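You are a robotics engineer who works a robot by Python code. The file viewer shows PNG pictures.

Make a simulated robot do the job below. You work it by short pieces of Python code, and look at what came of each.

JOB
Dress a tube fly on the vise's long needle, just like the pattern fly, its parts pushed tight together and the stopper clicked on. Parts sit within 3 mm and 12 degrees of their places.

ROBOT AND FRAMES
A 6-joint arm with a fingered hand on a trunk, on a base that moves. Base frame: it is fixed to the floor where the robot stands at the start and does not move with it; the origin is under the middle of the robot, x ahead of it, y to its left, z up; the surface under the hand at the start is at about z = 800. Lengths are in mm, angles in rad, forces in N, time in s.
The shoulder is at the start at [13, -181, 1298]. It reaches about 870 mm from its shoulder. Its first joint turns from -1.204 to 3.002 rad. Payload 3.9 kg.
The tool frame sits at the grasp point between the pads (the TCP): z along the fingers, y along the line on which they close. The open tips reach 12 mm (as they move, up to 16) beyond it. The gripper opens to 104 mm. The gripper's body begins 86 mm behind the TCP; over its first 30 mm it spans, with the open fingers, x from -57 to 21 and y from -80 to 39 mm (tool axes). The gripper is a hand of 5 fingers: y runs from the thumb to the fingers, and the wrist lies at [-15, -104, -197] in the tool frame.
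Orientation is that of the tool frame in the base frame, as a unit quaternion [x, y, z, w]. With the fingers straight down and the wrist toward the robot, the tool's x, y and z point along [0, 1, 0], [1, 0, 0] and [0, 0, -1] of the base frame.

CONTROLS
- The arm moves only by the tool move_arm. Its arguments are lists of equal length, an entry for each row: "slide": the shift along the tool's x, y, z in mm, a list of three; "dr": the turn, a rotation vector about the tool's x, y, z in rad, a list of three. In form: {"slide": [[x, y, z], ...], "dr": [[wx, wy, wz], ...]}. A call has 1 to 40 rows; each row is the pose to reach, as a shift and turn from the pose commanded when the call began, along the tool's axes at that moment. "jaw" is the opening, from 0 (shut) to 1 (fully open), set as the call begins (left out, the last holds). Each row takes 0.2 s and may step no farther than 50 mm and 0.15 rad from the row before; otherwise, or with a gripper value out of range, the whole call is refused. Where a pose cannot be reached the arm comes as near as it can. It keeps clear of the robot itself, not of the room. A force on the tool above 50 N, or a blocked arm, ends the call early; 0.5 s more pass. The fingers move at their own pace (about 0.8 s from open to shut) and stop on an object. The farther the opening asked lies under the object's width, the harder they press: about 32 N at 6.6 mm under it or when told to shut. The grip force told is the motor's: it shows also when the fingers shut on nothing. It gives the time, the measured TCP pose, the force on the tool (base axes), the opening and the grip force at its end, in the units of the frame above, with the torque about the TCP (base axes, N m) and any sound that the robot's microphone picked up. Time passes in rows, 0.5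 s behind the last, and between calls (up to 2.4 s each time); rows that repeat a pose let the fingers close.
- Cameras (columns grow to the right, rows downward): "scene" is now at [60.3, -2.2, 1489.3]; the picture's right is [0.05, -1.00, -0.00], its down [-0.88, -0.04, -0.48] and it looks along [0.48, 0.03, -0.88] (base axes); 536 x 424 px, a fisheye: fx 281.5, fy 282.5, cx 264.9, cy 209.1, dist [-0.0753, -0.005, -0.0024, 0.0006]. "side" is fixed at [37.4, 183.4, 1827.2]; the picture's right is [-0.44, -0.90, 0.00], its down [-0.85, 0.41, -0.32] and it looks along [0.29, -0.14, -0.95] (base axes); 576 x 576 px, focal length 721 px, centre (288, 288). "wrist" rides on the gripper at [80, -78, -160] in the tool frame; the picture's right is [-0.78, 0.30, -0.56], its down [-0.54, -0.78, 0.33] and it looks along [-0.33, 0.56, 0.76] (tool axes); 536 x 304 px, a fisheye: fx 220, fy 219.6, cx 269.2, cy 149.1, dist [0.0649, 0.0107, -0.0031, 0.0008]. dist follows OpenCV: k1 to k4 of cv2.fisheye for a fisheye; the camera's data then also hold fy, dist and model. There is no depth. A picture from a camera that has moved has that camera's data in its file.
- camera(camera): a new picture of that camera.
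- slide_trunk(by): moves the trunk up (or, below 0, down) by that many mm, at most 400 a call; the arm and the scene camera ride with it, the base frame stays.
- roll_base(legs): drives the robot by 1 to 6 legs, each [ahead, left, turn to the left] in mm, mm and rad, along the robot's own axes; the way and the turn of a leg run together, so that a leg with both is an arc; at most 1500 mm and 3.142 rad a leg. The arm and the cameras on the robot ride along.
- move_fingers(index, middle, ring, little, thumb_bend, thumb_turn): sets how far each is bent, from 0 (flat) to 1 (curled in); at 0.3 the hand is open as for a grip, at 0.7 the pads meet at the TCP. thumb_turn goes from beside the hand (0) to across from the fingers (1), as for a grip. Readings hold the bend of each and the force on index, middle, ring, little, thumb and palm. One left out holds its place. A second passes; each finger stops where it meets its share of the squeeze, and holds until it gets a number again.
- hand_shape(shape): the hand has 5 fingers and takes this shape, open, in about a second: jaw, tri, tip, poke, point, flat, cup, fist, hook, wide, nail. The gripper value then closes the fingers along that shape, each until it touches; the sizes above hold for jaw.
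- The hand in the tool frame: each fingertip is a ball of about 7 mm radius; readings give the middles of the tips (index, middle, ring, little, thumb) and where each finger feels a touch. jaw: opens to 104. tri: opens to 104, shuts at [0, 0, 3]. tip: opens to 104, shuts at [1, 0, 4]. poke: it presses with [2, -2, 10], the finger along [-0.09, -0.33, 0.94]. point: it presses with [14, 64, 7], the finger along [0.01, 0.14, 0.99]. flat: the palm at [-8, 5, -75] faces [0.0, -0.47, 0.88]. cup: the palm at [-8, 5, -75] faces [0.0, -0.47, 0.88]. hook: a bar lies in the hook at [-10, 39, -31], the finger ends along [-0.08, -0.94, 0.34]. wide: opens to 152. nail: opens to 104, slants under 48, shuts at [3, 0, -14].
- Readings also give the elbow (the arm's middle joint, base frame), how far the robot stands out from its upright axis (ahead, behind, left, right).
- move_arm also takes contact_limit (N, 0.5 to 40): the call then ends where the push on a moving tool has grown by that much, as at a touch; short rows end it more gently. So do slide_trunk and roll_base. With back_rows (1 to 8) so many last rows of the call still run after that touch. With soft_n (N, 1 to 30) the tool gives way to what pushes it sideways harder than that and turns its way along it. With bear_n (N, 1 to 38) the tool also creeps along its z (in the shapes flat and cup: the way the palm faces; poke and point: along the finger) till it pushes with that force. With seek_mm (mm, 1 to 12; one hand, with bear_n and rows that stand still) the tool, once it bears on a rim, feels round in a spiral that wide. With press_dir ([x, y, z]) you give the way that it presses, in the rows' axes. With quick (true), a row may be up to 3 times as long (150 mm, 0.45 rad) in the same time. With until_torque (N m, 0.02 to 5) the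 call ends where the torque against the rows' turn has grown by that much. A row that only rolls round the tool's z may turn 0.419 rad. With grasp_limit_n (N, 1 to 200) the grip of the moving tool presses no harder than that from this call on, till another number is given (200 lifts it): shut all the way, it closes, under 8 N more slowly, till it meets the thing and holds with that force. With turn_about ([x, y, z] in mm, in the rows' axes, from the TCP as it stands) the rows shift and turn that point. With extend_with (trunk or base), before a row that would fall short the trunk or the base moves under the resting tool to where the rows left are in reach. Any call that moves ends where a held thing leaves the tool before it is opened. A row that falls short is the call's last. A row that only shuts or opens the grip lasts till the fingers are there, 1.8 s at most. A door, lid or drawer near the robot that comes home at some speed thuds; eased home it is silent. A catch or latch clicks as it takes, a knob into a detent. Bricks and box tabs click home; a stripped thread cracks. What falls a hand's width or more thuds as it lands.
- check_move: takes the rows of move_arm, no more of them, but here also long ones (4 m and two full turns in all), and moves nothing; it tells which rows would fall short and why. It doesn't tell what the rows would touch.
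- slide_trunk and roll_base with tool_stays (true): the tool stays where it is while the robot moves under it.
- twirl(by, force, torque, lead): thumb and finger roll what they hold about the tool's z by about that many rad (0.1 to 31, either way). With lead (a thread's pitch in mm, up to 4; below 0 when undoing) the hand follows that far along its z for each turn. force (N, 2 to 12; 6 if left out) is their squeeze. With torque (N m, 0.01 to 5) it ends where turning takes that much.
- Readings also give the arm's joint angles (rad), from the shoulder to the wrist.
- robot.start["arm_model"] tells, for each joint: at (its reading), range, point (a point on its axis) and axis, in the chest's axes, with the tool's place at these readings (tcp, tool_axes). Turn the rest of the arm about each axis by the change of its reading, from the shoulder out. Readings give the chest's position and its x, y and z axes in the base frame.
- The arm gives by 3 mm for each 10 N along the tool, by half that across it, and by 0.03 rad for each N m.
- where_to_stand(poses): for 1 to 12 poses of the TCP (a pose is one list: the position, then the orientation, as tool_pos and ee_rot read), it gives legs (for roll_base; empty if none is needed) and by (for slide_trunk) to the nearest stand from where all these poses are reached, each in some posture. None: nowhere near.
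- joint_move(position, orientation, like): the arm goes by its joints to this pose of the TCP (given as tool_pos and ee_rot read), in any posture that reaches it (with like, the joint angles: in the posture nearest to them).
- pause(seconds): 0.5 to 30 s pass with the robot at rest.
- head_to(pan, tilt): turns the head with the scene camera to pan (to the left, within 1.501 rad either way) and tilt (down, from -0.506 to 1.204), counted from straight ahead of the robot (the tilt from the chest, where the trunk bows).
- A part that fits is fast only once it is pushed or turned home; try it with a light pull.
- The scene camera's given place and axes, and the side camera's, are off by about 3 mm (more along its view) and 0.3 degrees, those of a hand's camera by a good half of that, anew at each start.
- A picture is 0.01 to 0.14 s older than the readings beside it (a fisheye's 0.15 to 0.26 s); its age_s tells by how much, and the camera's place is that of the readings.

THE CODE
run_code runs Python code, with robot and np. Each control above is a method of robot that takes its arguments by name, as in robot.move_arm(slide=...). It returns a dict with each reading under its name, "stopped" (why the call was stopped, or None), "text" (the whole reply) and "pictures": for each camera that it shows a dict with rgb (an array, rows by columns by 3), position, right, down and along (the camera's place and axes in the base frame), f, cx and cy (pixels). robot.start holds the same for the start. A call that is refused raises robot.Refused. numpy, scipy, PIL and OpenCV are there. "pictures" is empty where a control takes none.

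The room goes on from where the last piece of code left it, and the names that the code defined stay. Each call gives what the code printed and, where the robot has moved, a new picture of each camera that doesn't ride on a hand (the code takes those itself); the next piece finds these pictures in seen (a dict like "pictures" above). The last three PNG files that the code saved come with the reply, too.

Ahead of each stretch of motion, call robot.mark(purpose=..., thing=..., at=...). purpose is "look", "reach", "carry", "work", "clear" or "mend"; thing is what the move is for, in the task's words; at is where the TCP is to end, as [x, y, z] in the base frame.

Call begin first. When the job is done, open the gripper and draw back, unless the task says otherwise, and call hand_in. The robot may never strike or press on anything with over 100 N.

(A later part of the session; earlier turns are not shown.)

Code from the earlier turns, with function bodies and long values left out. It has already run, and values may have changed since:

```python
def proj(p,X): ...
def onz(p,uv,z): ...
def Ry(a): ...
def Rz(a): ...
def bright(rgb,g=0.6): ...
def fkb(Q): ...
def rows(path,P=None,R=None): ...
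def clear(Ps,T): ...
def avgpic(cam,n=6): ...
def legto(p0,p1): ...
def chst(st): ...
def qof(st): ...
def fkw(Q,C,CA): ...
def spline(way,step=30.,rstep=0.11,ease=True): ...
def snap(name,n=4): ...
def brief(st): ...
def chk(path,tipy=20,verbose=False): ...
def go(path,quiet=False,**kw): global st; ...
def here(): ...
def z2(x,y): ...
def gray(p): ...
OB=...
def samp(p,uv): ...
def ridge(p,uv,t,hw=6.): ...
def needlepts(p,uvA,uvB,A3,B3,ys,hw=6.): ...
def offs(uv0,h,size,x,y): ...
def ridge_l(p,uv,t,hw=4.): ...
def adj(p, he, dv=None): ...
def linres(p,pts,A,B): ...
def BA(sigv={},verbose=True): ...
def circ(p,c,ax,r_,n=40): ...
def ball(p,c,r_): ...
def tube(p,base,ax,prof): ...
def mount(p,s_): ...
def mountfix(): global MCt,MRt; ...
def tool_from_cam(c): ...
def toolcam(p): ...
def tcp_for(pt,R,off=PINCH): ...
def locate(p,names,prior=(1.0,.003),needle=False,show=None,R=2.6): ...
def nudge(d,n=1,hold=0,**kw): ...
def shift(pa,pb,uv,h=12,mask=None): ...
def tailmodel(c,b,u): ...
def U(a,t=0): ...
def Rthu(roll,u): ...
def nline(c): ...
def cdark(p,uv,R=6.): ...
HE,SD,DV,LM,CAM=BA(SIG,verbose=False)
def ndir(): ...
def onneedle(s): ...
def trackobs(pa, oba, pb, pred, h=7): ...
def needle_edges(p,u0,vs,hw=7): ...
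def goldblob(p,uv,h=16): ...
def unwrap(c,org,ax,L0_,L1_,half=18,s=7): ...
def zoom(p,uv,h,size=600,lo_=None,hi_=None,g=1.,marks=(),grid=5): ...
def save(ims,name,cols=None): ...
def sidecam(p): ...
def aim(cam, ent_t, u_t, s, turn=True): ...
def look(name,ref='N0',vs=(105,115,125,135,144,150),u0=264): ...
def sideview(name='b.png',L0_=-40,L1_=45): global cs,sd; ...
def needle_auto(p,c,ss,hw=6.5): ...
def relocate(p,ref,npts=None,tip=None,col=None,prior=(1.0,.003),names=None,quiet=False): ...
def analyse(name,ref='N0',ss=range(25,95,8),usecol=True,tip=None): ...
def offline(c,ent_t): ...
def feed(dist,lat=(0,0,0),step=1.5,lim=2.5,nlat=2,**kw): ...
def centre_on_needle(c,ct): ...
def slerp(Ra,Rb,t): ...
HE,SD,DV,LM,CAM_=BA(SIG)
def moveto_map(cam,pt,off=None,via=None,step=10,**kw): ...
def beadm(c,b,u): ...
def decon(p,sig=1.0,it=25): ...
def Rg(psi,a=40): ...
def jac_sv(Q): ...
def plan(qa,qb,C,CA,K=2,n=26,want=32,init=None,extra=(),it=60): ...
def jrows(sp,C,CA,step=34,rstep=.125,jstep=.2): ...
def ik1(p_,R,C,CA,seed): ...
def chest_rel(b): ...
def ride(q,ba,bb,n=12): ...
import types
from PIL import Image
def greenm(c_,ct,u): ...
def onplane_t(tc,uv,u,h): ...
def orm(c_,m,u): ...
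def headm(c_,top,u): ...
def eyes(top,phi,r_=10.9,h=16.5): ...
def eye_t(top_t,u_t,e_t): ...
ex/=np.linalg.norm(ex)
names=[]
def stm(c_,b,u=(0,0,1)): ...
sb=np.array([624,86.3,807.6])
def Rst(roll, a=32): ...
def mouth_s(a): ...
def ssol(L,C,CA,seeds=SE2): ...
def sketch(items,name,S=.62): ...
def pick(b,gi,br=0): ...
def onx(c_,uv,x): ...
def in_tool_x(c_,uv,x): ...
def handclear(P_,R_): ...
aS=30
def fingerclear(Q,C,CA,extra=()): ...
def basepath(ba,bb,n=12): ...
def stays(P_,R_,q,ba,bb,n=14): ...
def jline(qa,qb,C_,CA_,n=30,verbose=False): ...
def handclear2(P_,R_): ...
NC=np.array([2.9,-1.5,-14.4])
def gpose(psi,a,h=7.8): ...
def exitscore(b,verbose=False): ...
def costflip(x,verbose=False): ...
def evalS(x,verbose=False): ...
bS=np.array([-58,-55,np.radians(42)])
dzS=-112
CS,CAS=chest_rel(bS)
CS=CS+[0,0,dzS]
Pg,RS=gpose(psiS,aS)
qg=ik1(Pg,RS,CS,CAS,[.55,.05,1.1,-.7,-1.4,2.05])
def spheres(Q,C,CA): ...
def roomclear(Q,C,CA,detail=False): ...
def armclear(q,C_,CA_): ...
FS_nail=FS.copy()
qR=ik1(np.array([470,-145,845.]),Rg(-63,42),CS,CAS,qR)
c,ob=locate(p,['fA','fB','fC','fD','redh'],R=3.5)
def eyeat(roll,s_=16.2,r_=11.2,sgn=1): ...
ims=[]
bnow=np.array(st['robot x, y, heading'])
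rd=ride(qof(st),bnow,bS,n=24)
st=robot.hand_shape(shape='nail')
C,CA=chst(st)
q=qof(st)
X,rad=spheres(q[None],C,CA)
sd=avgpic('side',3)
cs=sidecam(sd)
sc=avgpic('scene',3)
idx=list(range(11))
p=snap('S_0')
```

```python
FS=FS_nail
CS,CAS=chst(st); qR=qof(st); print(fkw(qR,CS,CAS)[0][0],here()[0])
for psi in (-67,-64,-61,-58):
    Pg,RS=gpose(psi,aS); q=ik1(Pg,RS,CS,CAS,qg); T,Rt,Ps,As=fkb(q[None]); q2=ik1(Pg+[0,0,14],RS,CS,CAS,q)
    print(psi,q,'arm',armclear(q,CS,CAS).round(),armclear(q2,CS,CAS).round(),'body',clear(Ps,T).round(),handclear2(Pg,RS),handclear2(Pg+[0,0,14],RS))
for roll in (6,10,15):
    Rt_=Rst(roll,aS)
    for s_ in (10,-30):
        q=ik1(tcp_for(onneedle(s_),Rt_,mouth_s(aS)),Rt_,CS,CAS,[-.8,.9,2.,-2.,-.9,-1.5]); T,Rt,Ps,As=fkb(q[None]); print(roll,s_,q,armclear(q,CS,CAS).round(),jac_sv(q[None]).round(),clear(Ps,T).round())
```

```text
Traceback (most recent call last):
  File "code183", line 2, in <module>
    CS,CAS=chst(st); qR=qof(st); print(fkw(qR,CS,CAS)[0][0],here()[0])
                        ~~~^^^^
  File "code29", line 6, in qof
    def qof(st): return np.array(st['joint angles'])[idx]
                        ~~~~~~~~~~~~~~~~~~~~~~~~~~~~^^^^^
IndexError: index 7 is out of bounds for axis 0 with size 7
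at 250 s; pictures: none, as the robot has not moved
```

```python
idx=[0,1,3,4,5,6]
used=set()
for n,v in list(globals().items()):
    if isinstance(v,types.FunctionType) and v.__globals__ is globals():
        def names(co):
            yield from co.co_names
            for k in co.co_consts:
                if isinstance(k,types.CodeType): yield from names(k)
        used|={k for k in names(v.__code__) if k in globals() and not callable(globals()[k]) and not isinstance(globals()[k],types.ModuleType)}
print(sorted(used))
CS,CAS=chst(st); qR=qof(st); print(fkw(qR,CS,CAS)[0][0],here()[0])
for psi in (-67,-64,-61,-58):
    Pg,RS=gpose(psi,aS); q=ik1(Pg,RS,CS,CAS,qg); T,Rt,Ps,As=fkb(q[None]); q2=ik1(Pg+[0,0,14],RS,CS,CAS,q)
    print(psi,q,'arm',armclear(q,CS,CAS).round(),armclear(q2,CS,CAS).round(),'body',clear(Ps,T).round(),handclear2(Pg,RS),handclear2(Pg+[0,0,14],RS))
for roll in (6,10,15):
    Rt_=Rst(roll,aS)
    for s_ in (10,-30):
        q=ik1(tcp_for(onneedle(s_),Rt_,mouth_s(aS)),Rt_,CS,CAS,[-.8,.9,2.,-2.,-.9,-1.5]); T,Rt,Ps,As=fkb(q[None]); print(roll,s_,q,armclear(q,CS,CAS).round(),jac_sv(q[None]).round(),clear(Ps,T).round())
```

```text
['AM', 'AT', 'AX', 'BH', 'BOX', 'BX', 'BY', 'C0', 'CA0', 'CAM', 'CAS', 'CAT', 'CS', 'CT', 'EXTRA', 'FS', 'GL', 'HE', 'HP', 'HS', 'KK', 'L0', 'LM', 'MC', 'MCt', 'MR', 'MRt', 'NAIL2', 'NC', 'NP', 'OB', 'OBS', 'P', 'PINCH', 'PT', 'R', 'R0', 'RACKS', 'RES', 'S', 'SD', 'SIGB', 'STILL', 'T', 'TA', 'TC', 'VIEWS', 'aS', 'bT', 'cs', 'ex', 'hi', 'idx', 'lo', 'qR', 'qout', 'qt', 'r_', 'rng', 'robot', 'sb', 'sd', 'side0', 'st', 'x']
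[ 464.61 -144.78  847.97] [ 466.7 -146.8  845.8]
-67 [ 0.65 -0.01  1.1  -0.79 -1.46  2.08] arm 28.0 21.0 body [44.] (27, 7) (16, 19)
-64 [ 0.63 -0.01  1.14 -0.77 -1.43  2.03] arm 30.0 23.0 body [41.] (26, 6) (16, 19)
-61 [ 0.6   0.    1.18 -0.75 -1.41  1.98] arm 26.0 25.0 body [39.] (24, 5) (15, 18)
-58 [ 0.58  0.01  1.21 -0.73 -1.38  1.93] arm 23.0 27.0 body [37.] (22, 4) (14, 17)
6 10 [-0.61  0.81  2.04 -2.13 -0.71 -1.53] 23.0 [66.] [114.]
6 -30 [-0.76  1.    2.02 -2.02 -0.94 -1.52] 23.0 [59.] [135.]
10 10 [-0.63  0.81  2.07 -2.06 -0.68 -1.55] 25.0 [64.] [108.]
10 -30 [-0.79  1.02  2.06 -1.95 -0.92 -1.53] 27.0 [55.] [130.]
15 10 [-0.65  0.81  2.11 -1.97 -0.64 -1.59] 29.0 [62.] [101.]
15 -30 [-0.83  1.05  2.1  -1.86 -0.91 -1.55] 34.0 [50.] [124.]
at 250 s; pictures: none, as the robot has not moved
```

```python
psiS=-63; Pg,RS=gpose(psiS,aS); qg=ik1(Pg,RS,CS,CAS,qg); wv=Rz(psiS)@[0,1,0]
for up,bk in ((12,18),(10,22),(16,8),(8,18)):
    q=ik1(Pg+[0,0,up]-wv*bk,RS,CS,CAS,qg); print(up,bk,armclear(q,CS,CAS).round(),roomclear(q[None],CS,CAS).round(),fingerclear(q[None],CS,CAS).round())
Ppre=Pg+[0,0,10]-wv*20; qpre=ik1(Ppre,RS,CS,CAS,qg)
P0,R0_=here()
way=[(P0,R0_),(np.array([545,-112,838.]),Rg(-62,42)),(np.array([596,-45,826.]),Rg(-63,41)),(np.array([603,25,818.]),Rg(-63,36)),(Ppre,RS)]
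pathI=spline(way,step=20); Q=chk(pathI,verbose=True); print(fingerclear(Q,CS,CAS).round()); print([int(armclear(q,CS,CAS)) for q in Q])
d=roomclear(Q,CS,CAS,detail=True); print(d.argmin(1))
```

```text
12 18 18.0 [18.] [13.]
10 22 17.0 [17.] [16.]
16 8 21.0 [20.] [10.]
8 18 19.0 [19.] [12.]
0 [ 477. -145.  845.] [-0.34  0.43  2.26 -0.51 -1.55  2.26] e0.0 m0.25 sv55 body108 room48 tips33 dq0.04
1 [ 489. -141.  844.] [-0.31  0.45  2.23 -0.49 -1.54  2.26] e0.0 m0.28 sv56 body112 room45 tips32 dq0.03
2 [ 503. -136.  843.] [-0.27  0.46  2.19 -0.47 -1.53  2.25] e0.0 m0.32 sv59 body114 room42 tips34 dq0.04
3 [ 517. -129.  842.] [-0.22  0.45  2.15 -0.45 -1.52  2.23] e0.0 m0.37 sv63 body113 room39 tips41 dq0.05
4 [ 532. -121.  840.] [-0.16  0.44  2.09 -0.45 -1.51  2.2 ] e0.0 m0.42 sv69 body110 room35 tips50 dq0.06
5 [ 546. -111.  838.] [-0.1   0.41  2.04 -0.46 -1.49  2.17] e0.0 m0.47 sv75 body104 room24 tips62 dq0.06
6 [561. -99. 835.] [-0.03  0.38  1.97 -0.48 -1.47  2.14] e0.0 m0.53 sv82 body95 room14 tips77 dq0.07
7 [576. -83. 832.] [ 0.05  0.33  1.89 -0.51 -1.45  2.1 ] e0.0 m0.55 sv89 body84 room5 tips92 dq0.08
8 [588. -66. 829.] [ 0.12  0.28  1.81 -0.54 -1.44  2.08] e0.0 m0.57 sv94 body71 room-1 tips87 dq0.08
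9 [596. -47. 826.] [ 0.19  0.23  1.75 -0.59 -1.42  2.06] e0.0 m0.58 sv96 body58 room-3 tips85 dq0.07
10 [598. -29. 824.] [ 0.24  0.18  1.69 -0.63 -1.42  2.04] e0.0 m0.59 sv98 body45 room-1 tips85 dq0.06
11 [600.  -9. 822.] [ 0.29  0.14  1.63 -0.67 -1.43  2.01] e0.0 m0.54 sv99 body33 room4 tips87 dq0.06
12 [601.  10. 820.] [ 0.35  0.09  1.57 -0.7  -1.44  1.99] e0.0 m0.49 sv100 body24 room7 tips89 dq0.06
13 [603.  27. 818.] [ 0.4   0.06  1.51 -0.72 -1.44  1.98] e0.0 m0.46 sv101 body20 room15 tips91 dq0.06
14 [605.  43. 816.] [ 0.44  0.03  1.45 -0.74 -1.45  1.97] e0.0 m0.43 sv102 body19 room9 tips92 dq0.06
15 [608.  57. 814.] [ 0.49  0.01  1.38 -0.76 -1.46  1.97] e0.0 m0.41 sv102 body21 room9 tips94 dq0.06
16 [609.  69. 813.] [ 0.53 -0.    1.33 -0.77 -1.47  1.97] e0.0 m0.40 sv102 body25 room13 tips95 dq0.06
17 [611.  78. 811.] [ 0.56 -0.02  1.28 -0.77 -1.48  1.97] e0.0 m0.38 sv101 body28 room18 tips96 dq0.05
[45. 40. 34. 35. 40. 38. 35. 32. 30. 27. 25. 25. 24. 24. 23. 21. 15. 14.]
[48, 45, 42, 39, 35, 24, 14, 5, -1, -3, -1, 4, 7, 15, 9, 9, 13, 18]
[ 2  2 19 19  2  6  6  9  9  9  9  9  2  2  2  2  2 27]
at 250 s; pictures: none, as the robot has not moved
```

```python
Ppre=Pg+[0,0,11]-wv*13; qpre=ik1(Ppre,RS,CS,CAS,qg); print(armclear(qpre,CS,CAS),fingerclear(qpre[None],CS,CAS))
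vias=[(np.array([560,-125,845.]),Rg(-55,42)),(np.array([630,-80,838.]),Rg(-62,42)),(np.array([622,10,820.]),Rg(-68,38))]
ini=[ik1(p_,R_,CS,CAS,qR*.5+qg*.5) for p_,R_ in vias]
spI=plan(qR,qpre,CS,CAS,K=3,n=40,want=30,init=ini,it=150); pathI=jrows(spI,CS,CAS,step=24); Q=chk(pathI,verbose=True); print(fingerclear(Q,CS,CAS).round()); print([int(armclear(q,CS,CAS)) for q in Q])
d=roomclear(Q,CS,CAS,detail=True); print(d.argmin(1))
```

```text
21.23131421139493 [9.89]
cost 4.4 room 21 fing 9 sv 55 lim 0.20 body 33
0 [ 473. -143.  847.] [-0.34  0.4   2.27 -0.55 -1.54  2.24] e0.0 m0.25 sv57 body100 room47 tips34 dq0.03
1 [ 490. -140.  846.] [-0.31  0.42  2.22 -0.54 -1.52  2.26] e0.0 m0.29 sv61 body105 room41 tips33 dq0.05
2 [ 512. -136.  845.] [-0.26  0.45  2.16 -0.51 -1.49  2.27] e0.0 m0.36 sv64 body112 room38 tips41 dq0.06
3 [ 534. -131.  842.] [-0.2   0.48  2.1  -0.46 -1.48  2.26] e0.0 m0.41 sv66 body120 room32 tips55 dq0.06
4 [ 555. -125.  839.] [-0.14  0.53  2.05 -0.36 -1.48  2.23] e0.0 m0.47 sv66 body130 room33 tips73 dq0.09
5 [ 577. -120.  836.] [-0.07  0.57  1.99 -0.25 -1.49  2.17] e0.0 m0.52 sv66 body140 room31 tips92 dq0.12
6 [ 599. -118.  835.] [ 0.03  0.6   1.91 -0.14 -1.52  2.09] e0.0 m0.48 sv68 body145 room31 tips93 dq0.11
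7 [ 620. -121.  833.] [ 0.15  0.57  1.8  -0.13 -1.59  2.04] e0.0 m0.42 sv75 body140 room33 tips91 dq0.13
8 [ 628. -122.  827.] [ 0.25  0.5   1.69 -0.22 -1.66  2.03] e0.0 m0.35 sv83 body123 room39 tips95 dq0.11
9 [ 628. -116.  822.] [ 0.34  0.41  1.59 -0.34 -1.72  2.04] e0.0 m0.29 sv92 body103 room34 tips96 dq0.13
10 [621. -98. 820.] [ 0.42  0.31  1.48 -0.5  -1.77  2.06] e0.0 m0.23 sv100 body82 room26 tips93 dq0.16
11 [613. -77. 821.] [ 0.48  0.23  1.4  -0.62 -1.8   2.08] e0.0 m0.21 sv104 body68 room26 tips90 dq0.12
12 [608. -55. 823.] [ 0.52  0.17  1.35 -0.71 -1.81  2.09] e0.0 m0.20 sv104 body58 room29 tips87 dq0.09
13 [605. -33. 825.] [ 0.55  0.12  1.3  -0.77 -1.79  2.08] e0.0 m0.21 sv104 body51 room30 tips83 dq0.06
14 [604. -10. 825.] [ 0.58  0.08  1.27 -0.8  -1.76  2.08] e0.0 m0.25 sv102 body46 room31 tips83 dq0.04
15 [606.  12. 823.] [ 0.59  0.04  1.26 -0.82 -1.71  2.06] e0.0 m0.30 sv101 body42 room30 tips84 dq0.05
16 [610.  34. 820.] [ 0.59  0.02  1.25 -0.81 -1.64  2.04] e0.0 m0.37 sv101 body39 room28 tips87 dq0.07
17 [614.  56. 816.] [ 0.59  0.    1.25 -0.8  -1.56  2.01] e0.0 m0.41 sv100 body36 room26 tips91 dq0.08
18 [616.  72. 814.] [ 0.59 -0.01  1.25 -0.78 -1.5   1.99] e0.0 m0.39 sv100 body34 room23 tips94 dq0.06
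19 [617.  81. 812.] [ 0.59 -0.01  1.25 -0.77 -1.47  1.97] e0.0 m0.39 sv99 body33 room21 tips95 dq0.03
[47. 41. 31. 32. 38. 40. 42. 39. 35. 31. 29. 30. 31. 33. 33. 31. 28. 14.  9. 10.]
[47, 41, 38, 39, 38, 31, 33, 46, 46, 40, 26, 26, 31, 31, 31, 30, 29, 26, 23, 21]
[ 2  2  2 19 18  6 16 16 17 20 20  1 15 15 15 24 15  5 27 27]
at 250 s; pictures: none, as the robot has not moved
```

```python
pathI=jrows(spI,CS,CAS,step=19); P0,R0_=here(); Pm,Rm=fkw(qR,CS,CAS)[0]
pathI=[(p_+(P0-Pm)*max(0,1-(i+1)/6),R_) for i,(p_,R_) in enumerate(pathI)]
r=robot.check_move(**rows(pathI+[(Pg,RS)],P0,R0_)); print(len(pathI),r['text'])
```

```text
23 every row is in reach
fingertips at the last pose, as now bent (base frame): [[656.0, 36.0, 799.0], [599.0, 75.0, 837.0], [581.0, 71.0, 835.0], [569.0, 66.0, 836.0], [601.0, 141.0, 799.0]]
at 253 s; pictures: scene, side
```

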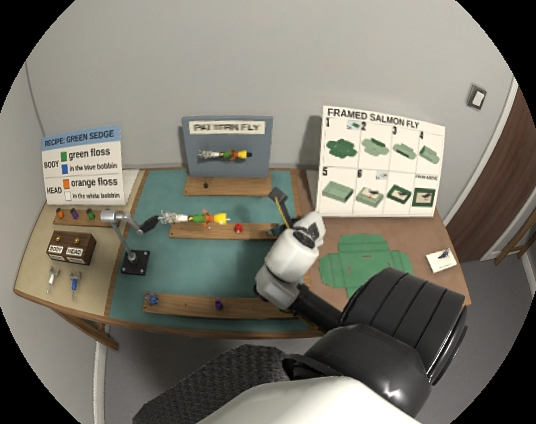

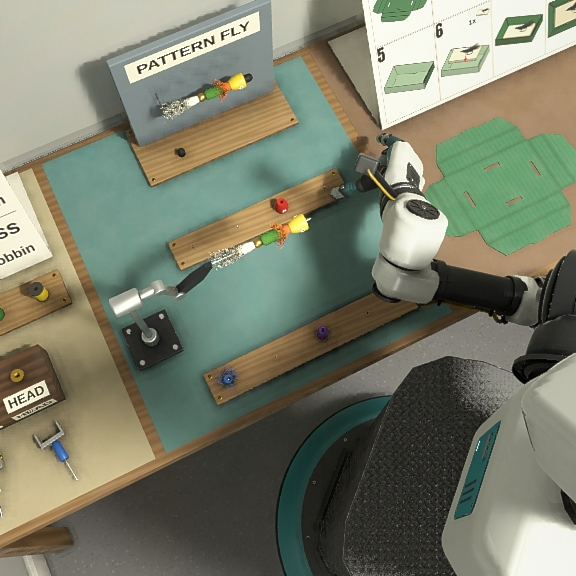

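```python
robot.mark(purpose='reach',thing='black stopper',at=Pg.round().tolist())
go(pathI+[pathI[-1]],jaw=0.22)
print(st['chest position'])
p=snap('S_1'); Image.fromarray(bright(p['rgb'],.8)).resize((1608,912),Image.BICUBIC).save('c.png')
sideview('b.png',-115,25)
```

```text
{'stopped': None, 'time': 259.3, 'tool_pos': [616.1, 80.3, 812.1], 'ee_rot': [0.94, 0.225, 0.25, -0.059], 'force': [0.7, -1.0, -0.2], 'moment': [0.0, -0.06, 0.0], 'grip_width': 23.8, 'grip_force': 0.1, 'finger forces': [0.1, 0.0, 0.0, 0.0, 0.1, 0.0]}
  tips [3.1, 19.2, -13.9] [3.3, -19.4, -15.5] q [0.581, -0.021, 0.0, 1.258, -0.78, -1.48, 1.969] trunk [-288.0, 169.0]
   joints allow a turn about the tool's z of : [1.222, -4.712]
  err [-1.17 -0.85 -0.36] [-0.19  0.17 -0.1 ]
[-62.5, -60.9, 1183.7]
at 261 s; pictures: scene, side, c.png, b.png
```

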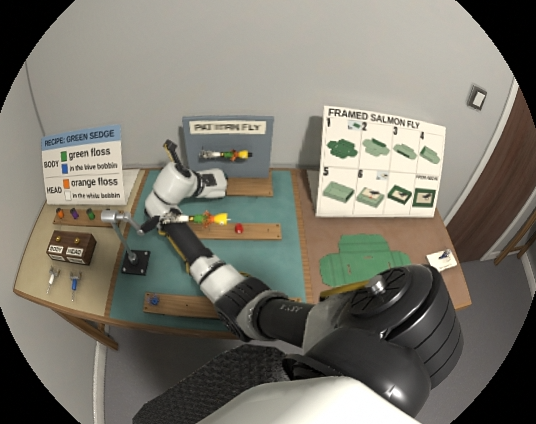

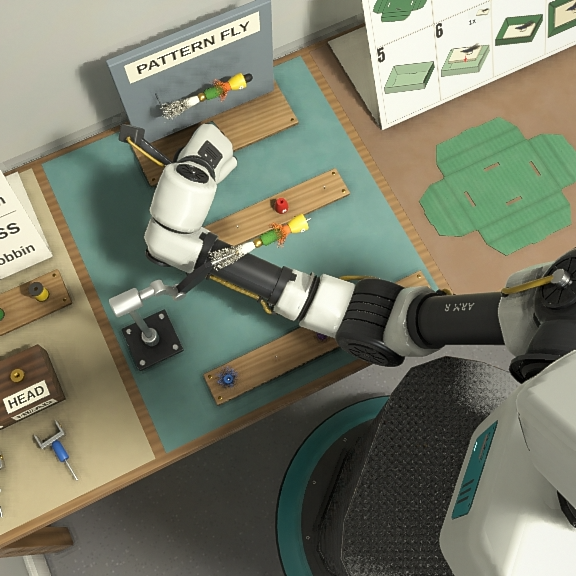

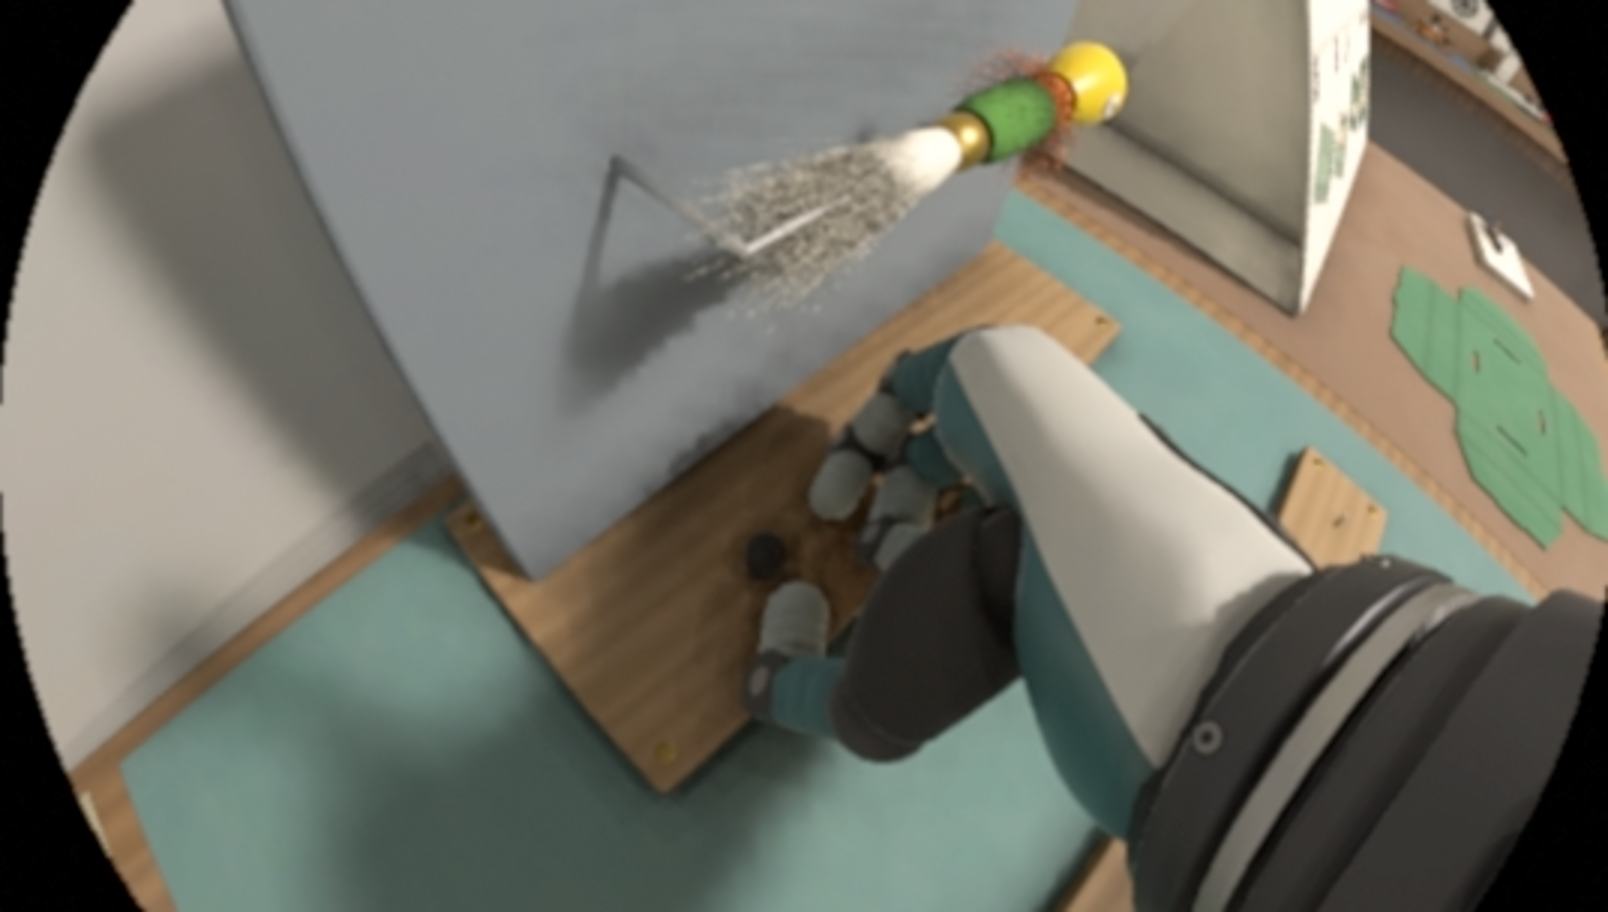

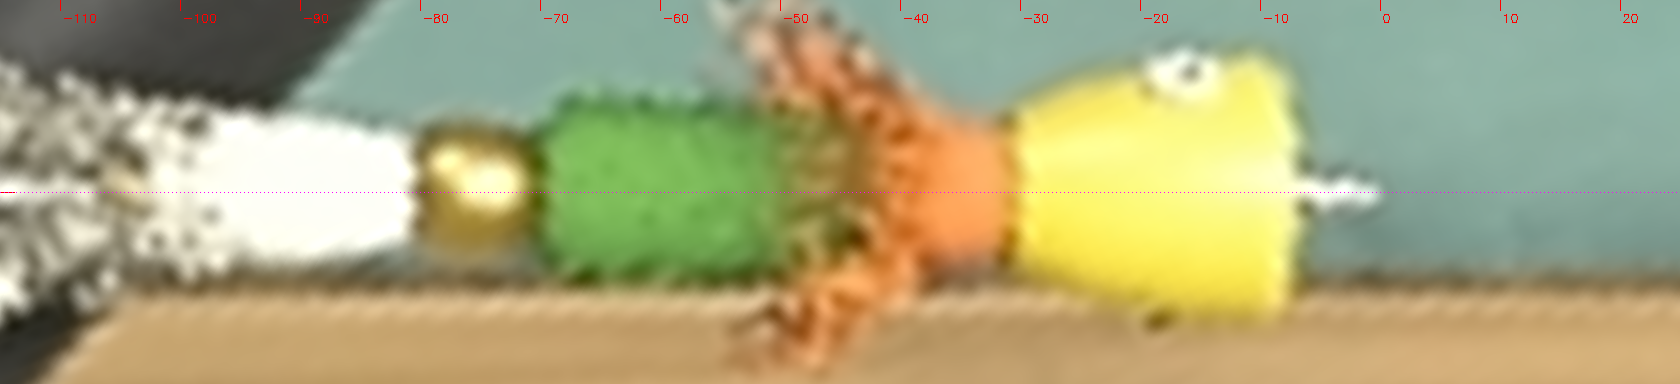

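```python
c=adj(p,HE); CAM['S_1']=c
P,R=tool_from_cam(c); print(P)
def stm2(c_,b,u=(0,0,1),r_=5.7,hc=9.3):
    u=np.array(u,float); b=np.array(b,float); return [circ(c_,b,u,r_),ball(c_,b+u*hc,r_)]
mk=stm2(c,sb); tips=np.array(st['fingertips']); mk+=[ball(c,P+R@tips[0],5),ball(c,P+R@tips[4],5)]
save([zoom(p,(260,186),24,size=760,marks=mk,g=.7),zoom(p,(256,186),14,size=760,g=.7)],'a.png')
for k in ('pA','pB','fC','fD','peye'): print(k,proj(c,LM[k]))
```

```text
[616.98  81.61 811.38]
pA [221.58 251.19]
pB [368.34 107.08]
fC [458.5  170.28]
fD [440.12 154.51]
peye [372.78  34.99]
at 261 s; pictures: a.png
```

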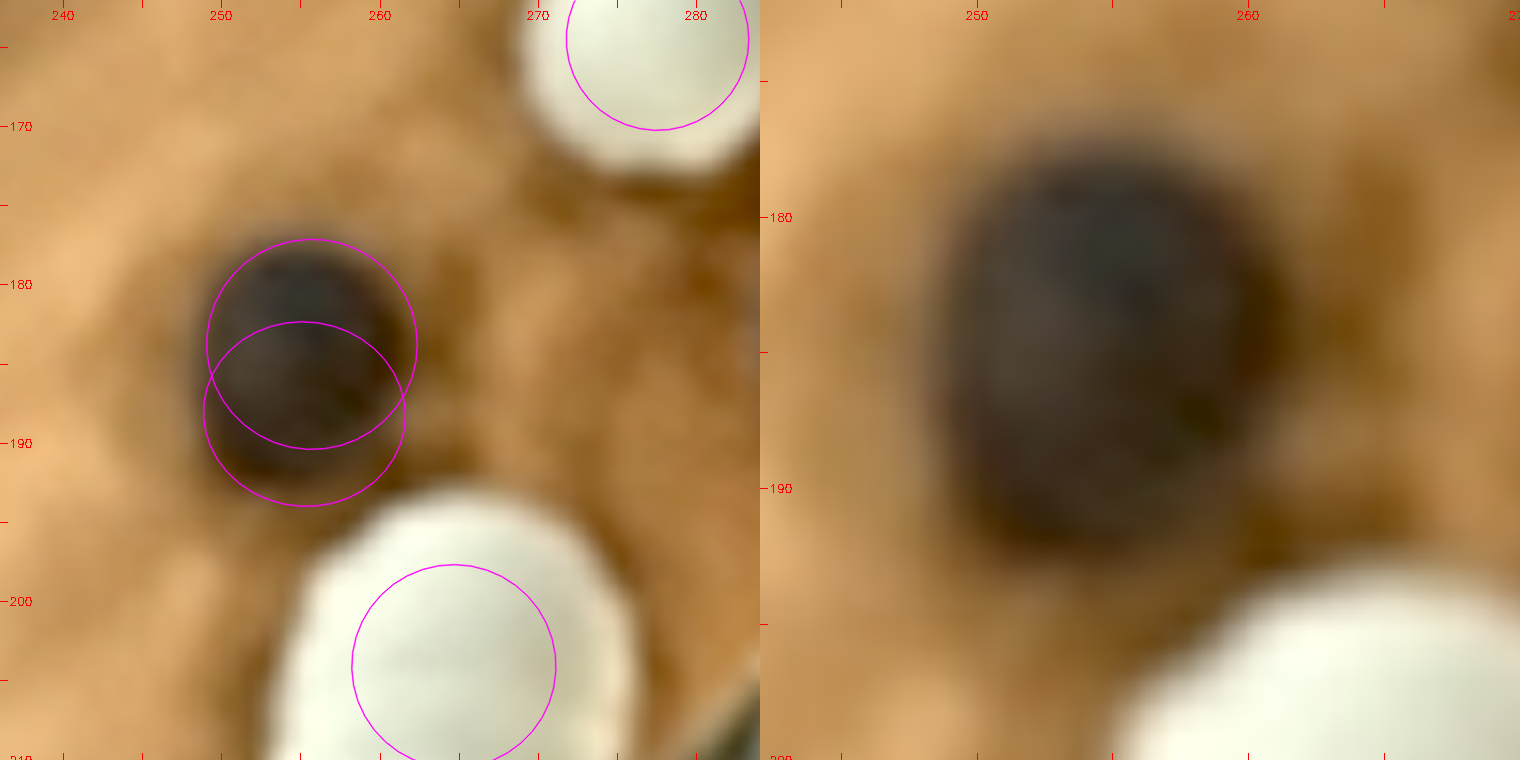

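```python
sbm=np.r_[onz(c,(255.0,183.6),816.9)[:2],807.6]; print(sbm)
d=sbm+[0,0,7.8+4]-(P+R@NC); P0,R0_=here(); print(d)
go([(P0+d*f,R0_) for f in (.15,.45,.75,.95,1)],contact_limit=3)
p=snap('S_2'); c=adj(p,HE); CAM['S_2']=c; P,R=tool_from_cam(c)
mk=stm2(c,sbm,r_=5.5); tips=np.array(st['fingertips']); mk+=[ball(c,P+R@tips[0],5),ball(c,P+R@tips[4],5)]
save([zoom(p,(270,184),24,size=760,marks=mk,g=.7),zoom(p,(270,184),14,size=760,g=.7)],'a.png')
print(proj(c,sbm+[0,0,9.3]),R.T@(sbm-P))
```

```text
[624.51  86.65 807.6 ]
[12.36  5.8  -5.91]
{'stopped': None, 'time': 262.4, 'tool_pos': [628.6, 87.1, 805.3], 'ee_rot': [0.94, 0.225, 0.25, -0.058], 'force': [0.2, -0.2, 0.0], 'moment': [0.02, 0.0, -0.03], 'grip_width': 23.8, 'grip_force': 0.0, 'finger forces': [0.1, 0.0, 0.0, 0.1, 0.0, 0.0]}
  tips [3.1, 19.2, -13.9] [3.3, -19.4, -15.5] q [0.62, -0.01, 0.0, 1.175, -0.773, -1.445, 1.998] trunk [-288.0, 169.0]
   joints allow a turn about the tool's z of : [1.222, -4.712]
  err [ 0.14  1.   -0.89] [-0.11 -0.03 -0.03]
[271.08 185.62] [-3.47 -0.54 -3.48]
at 264 s; pictures: scene, side, a.png
```

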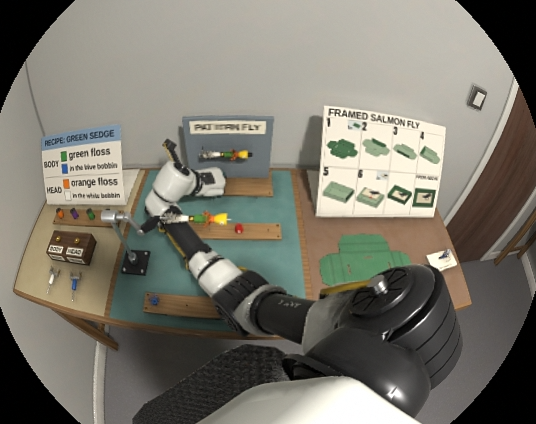

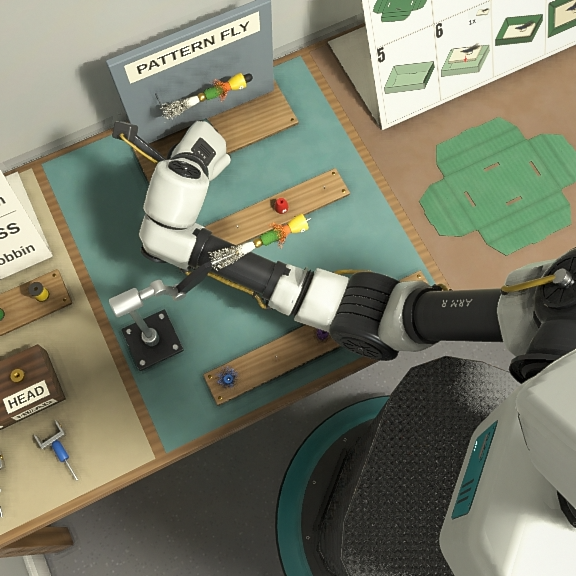

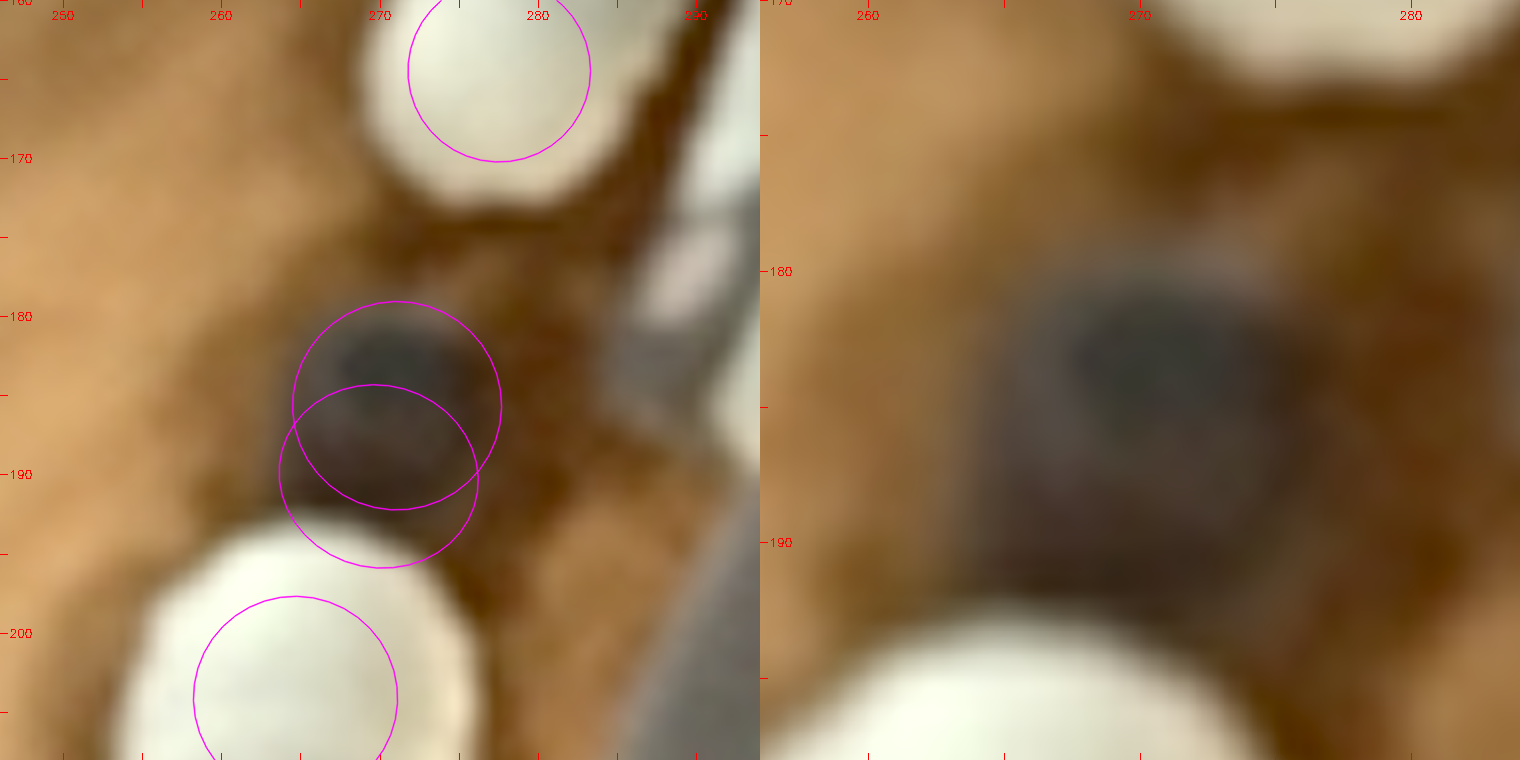

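```python
sbm=np.r_[onz(c,(270.3,185.7),816.9)[:2],807.6]
d=sbm+[0,0,7.8]-(P+R@NC); print(d); P0,R0_=here()
dd=np.array([d[0],d[1],d[2]+1.8])
go([(P0+dd,R0_)]*4,bear_n=2,press_dir=(R0_.T@[0,0,-1]).tolist())
print(st.get('touch'))
p=snap('S_3'); c=adj(p,HE); CAM['S_3']=c; P,R=tool_from_cam(c)
mk=stm2(c,sbm,r_=5.5); tips=np.array(st['fingertips']); mk+=[ball(c,P+R@tips[0],5),ball(c,P+R@tips[4],5)]
save([zoom(p,(270,184),24,size=760,marks=mk,g=.7),zoom(p,(270,184),14,size=760,g=.7)],'a.png')
print(proj(c,sbm+[0,0,9.3]),R.T@(sbm-P))
```

```text
[ 0.77 -0.42 -4.84]
{'stopped': None, 'time': 265.3, 'tool_pos': [630.5, 86.1, 802.9], 'ee_rot': [0.94, 0.225, 0.251, -0.058], 'force': [-0.5, -1.2, 4.6], 'moment': [-0.03, 0.02, 0.01], 'grip_width': 22.7, 'grip_force': 0.1, 'finger forces': [2.4, 0.1, 0.0, 0.0, 1.5, 0.0]}
  tips [1.6, 17.3, -13.6] [3.3, -19.4, -15.5] q [0.62, -0.007, 0.0, 1.164, -0.773, -1.436, 2.007] trunk [-288.0, 169.0]
   mean force : [0.14, -0.46, 3.23]
   touch : [[-3.2, 20.9, -7.2], None, None, None, [-1.8, -22.3, -6.9]]
   joints allow a turn about the tool's z of : [1.222, -4.712]
  err [ 1.13 -0.58  0.64] [ 0.03 -0.11 -0.01]
[[-3.2, 20.9, -7.2], None, None, None, [-1.8, -22.3, -6.9]]
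[271.1  186.36] [-1.99 -2.8  -6.77]
at 267 s; pictures: scene, side, a.png
```

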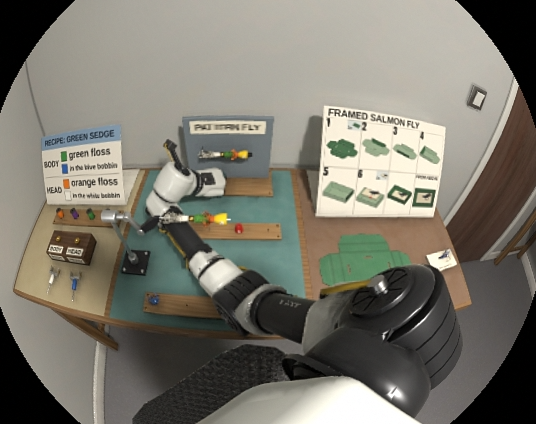

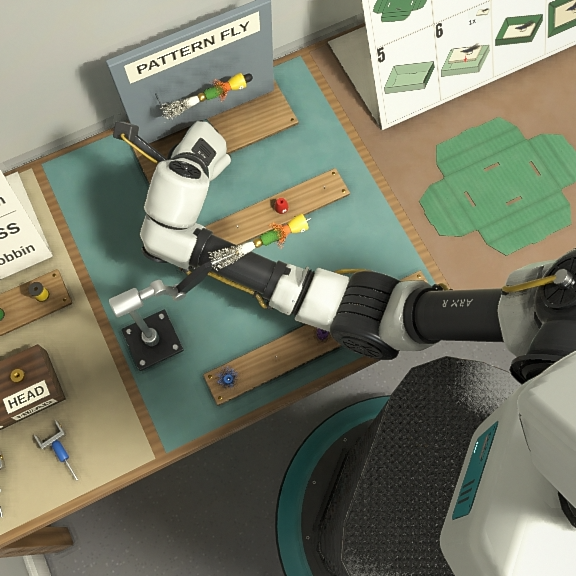

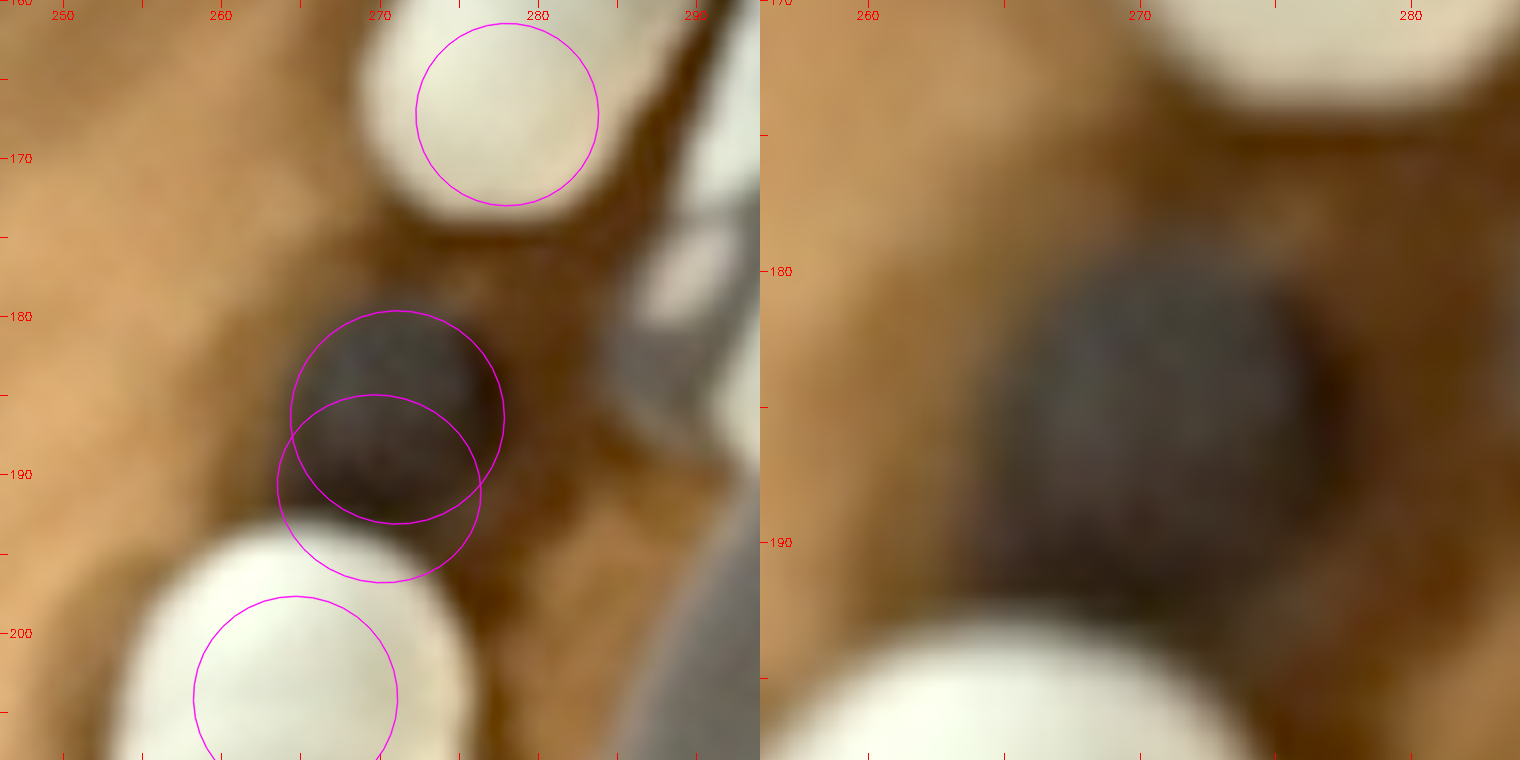

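```python
hS=np.mean([np.array(t)@U(aS) for t in st['touch'] if t is not None]); print('board at h',hS)
nudge([0,0,0.5],1,hold=2,jaw=0,grasp_limit_n=6)
print(st['touch'],[round(float(np.array(t)@U(aS)-hS),1) for t in st['touch'] if t is not None],st['bend'])
p=snap('S_4'); tc=toolcam(p); tips=np.array(st['fingertips'])
dome=onplane_t(tc,(271.0,185.6),U(aS),hS+9.3); print(dome)
mk=stm2(tc,dome-U(aS)*9.3,U(aS),r_=5.5)
save([zoom(p,(270,184),24,size=760,marks=mk,g=.7),zoom(p,(270,184),14,size=760,g=.7)],'a.png')
```

```text
board at h 4.855479096680293
{'stopped': None, 'time': 267.7, 'tool_pos': [630.2, 86.5, 802.0], 'ee_rot': [0.94, 0.225, 0.25, -0.059], 'force': [0.0, -0.5, 2.4], 'moment': [-0.02, 0.05, 0.02], 'grip_width': 8.4, 'grip_force': 5.8, 'finger forces': [3.7, 0.0, 0.0, 0.1, 3.3, 0.0]}
  tips [4.1, 9.8, -14.5] [2.8, -13.4, -15.3] q [0.62, -0.009, 0.0, 1.162, -0.773, -1.435, 2.009] trunk [-288.0, 169.0]
   mean force : [-0.13, 0.46, 3.5]
   touch : [[0.6, 6.7, -12.1], None, None, None, [1.7, -9.8, -13.7]]
   joints allow a turn about the tool's z of : [1.222, -4.712]
  err [-0.3  0.4 -1.4] [0.08 0.13 0.04]
[[0.6, 6.7, -12.1], None, None, None, [1.7, -9.8, -13.7]] [5.9, 7.9] [0.75, 0.93, 0.95, 0.97, 0.5, 1.0]
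[  2.89  -2.17 -14.68]
at 269 s; pictures: scene, side, a.png
```

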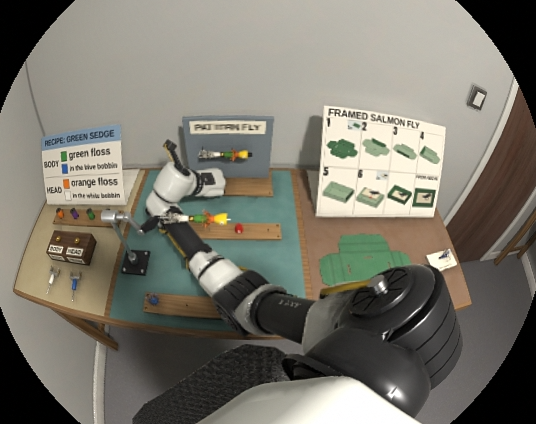

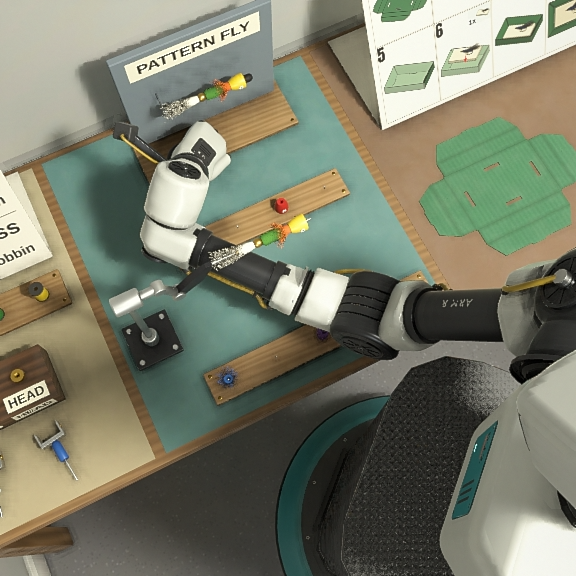

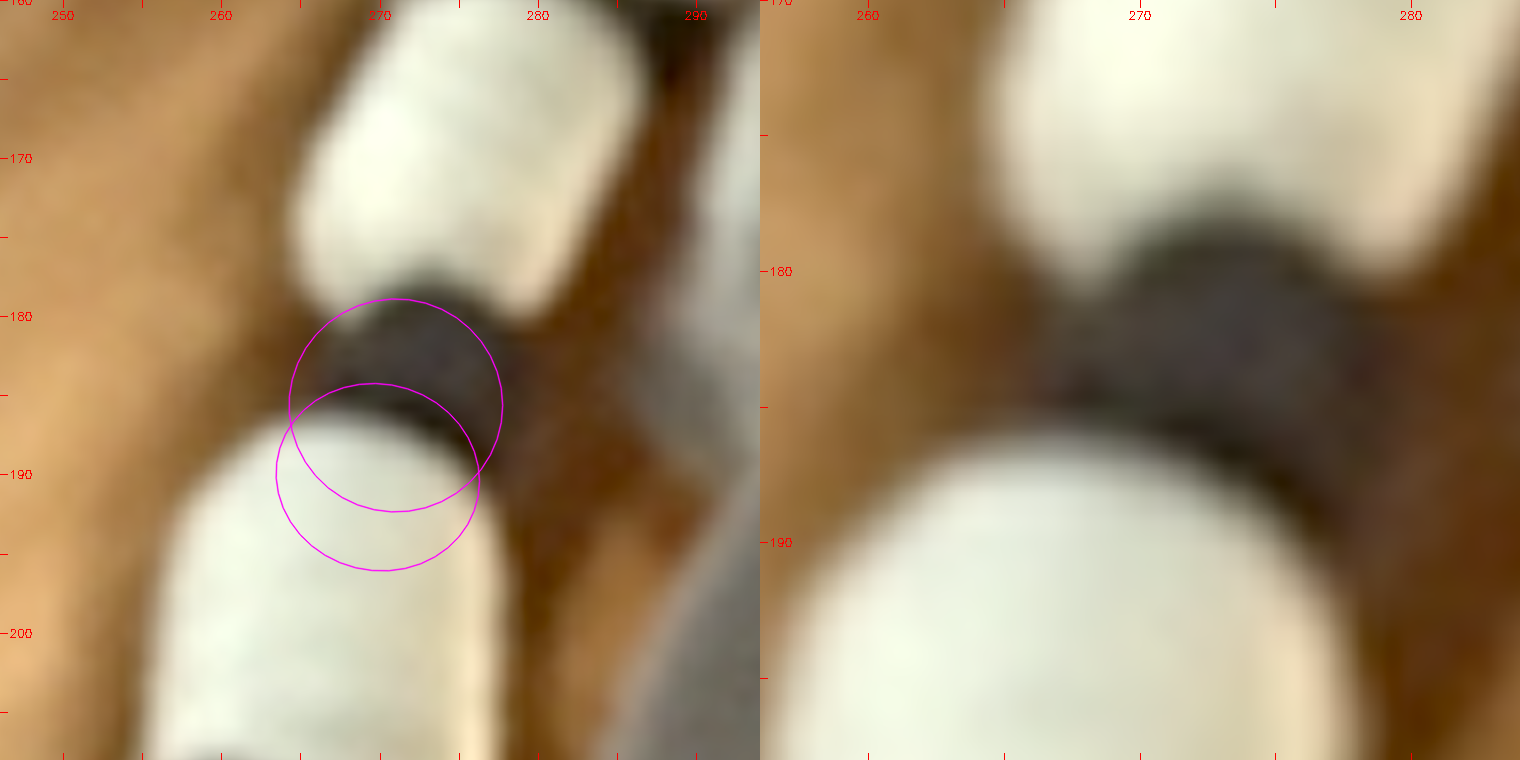

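```python
robot.mark(purpose='carry',thing='black stopper',at=[365,-30,987])
P0,R0_=here()
go([(P0+[0,0,z],R0_) for z in (1.5,3.5,6)],contact_limit=5)
print(st['touch'],[round(float(np.array(t)@U(aS)-hS),1) for t in st.get('touch',[]) if t is not None],st['bend'])
p=snap('S_5'); tips=np.array(st['fingertips'])
save([zoom(p,(270,184),24,size=760,marks=mk,g=.7),zoom(p,(270,184),14,size=760,g=.7)],'a.png')
```

```text
{'stopped': None, 'time': 270.0, 'tool_pos': [629.9, 86.0, 805.4], 'ee_rot': [0.94, 0.225, 0.25, -0.059], 'force': [-0.9, 0.3, 0.8], 'moment': [0.0, -0.02, 0.0], 'grip_width': 5.9, 'grip_force': 2.8, 'finger forces': [3.2, 0.0, 0.1, 0.0, 3.3, 0.0]}
  tips [3.3, 9.3, -13.5] [2.4, -12.9, -15.5] q [0.62, -0.009, 0.0, 1.182, -0.771, -1.45, 1.995] trunk [-288.0, 169.0]
   touch : [[1.9, 3.6, -13.8], None, None, None, [1.3, -7.0, -14.4]]
   joints allow a turn about the tool's z of : [1.222, -4.712]
  err [-0.3 -0.5 -2.6] [0. 0. 0.]
[[1.9, 3.6, -13.8], None, None, None, [1.3, -7.0, -14.4]] [8.0, 8.3] [0.75, 0.98, 1.0, 1.0, 0.5, 1.0]
at 270 s; pictures: scene, side, a.png
```

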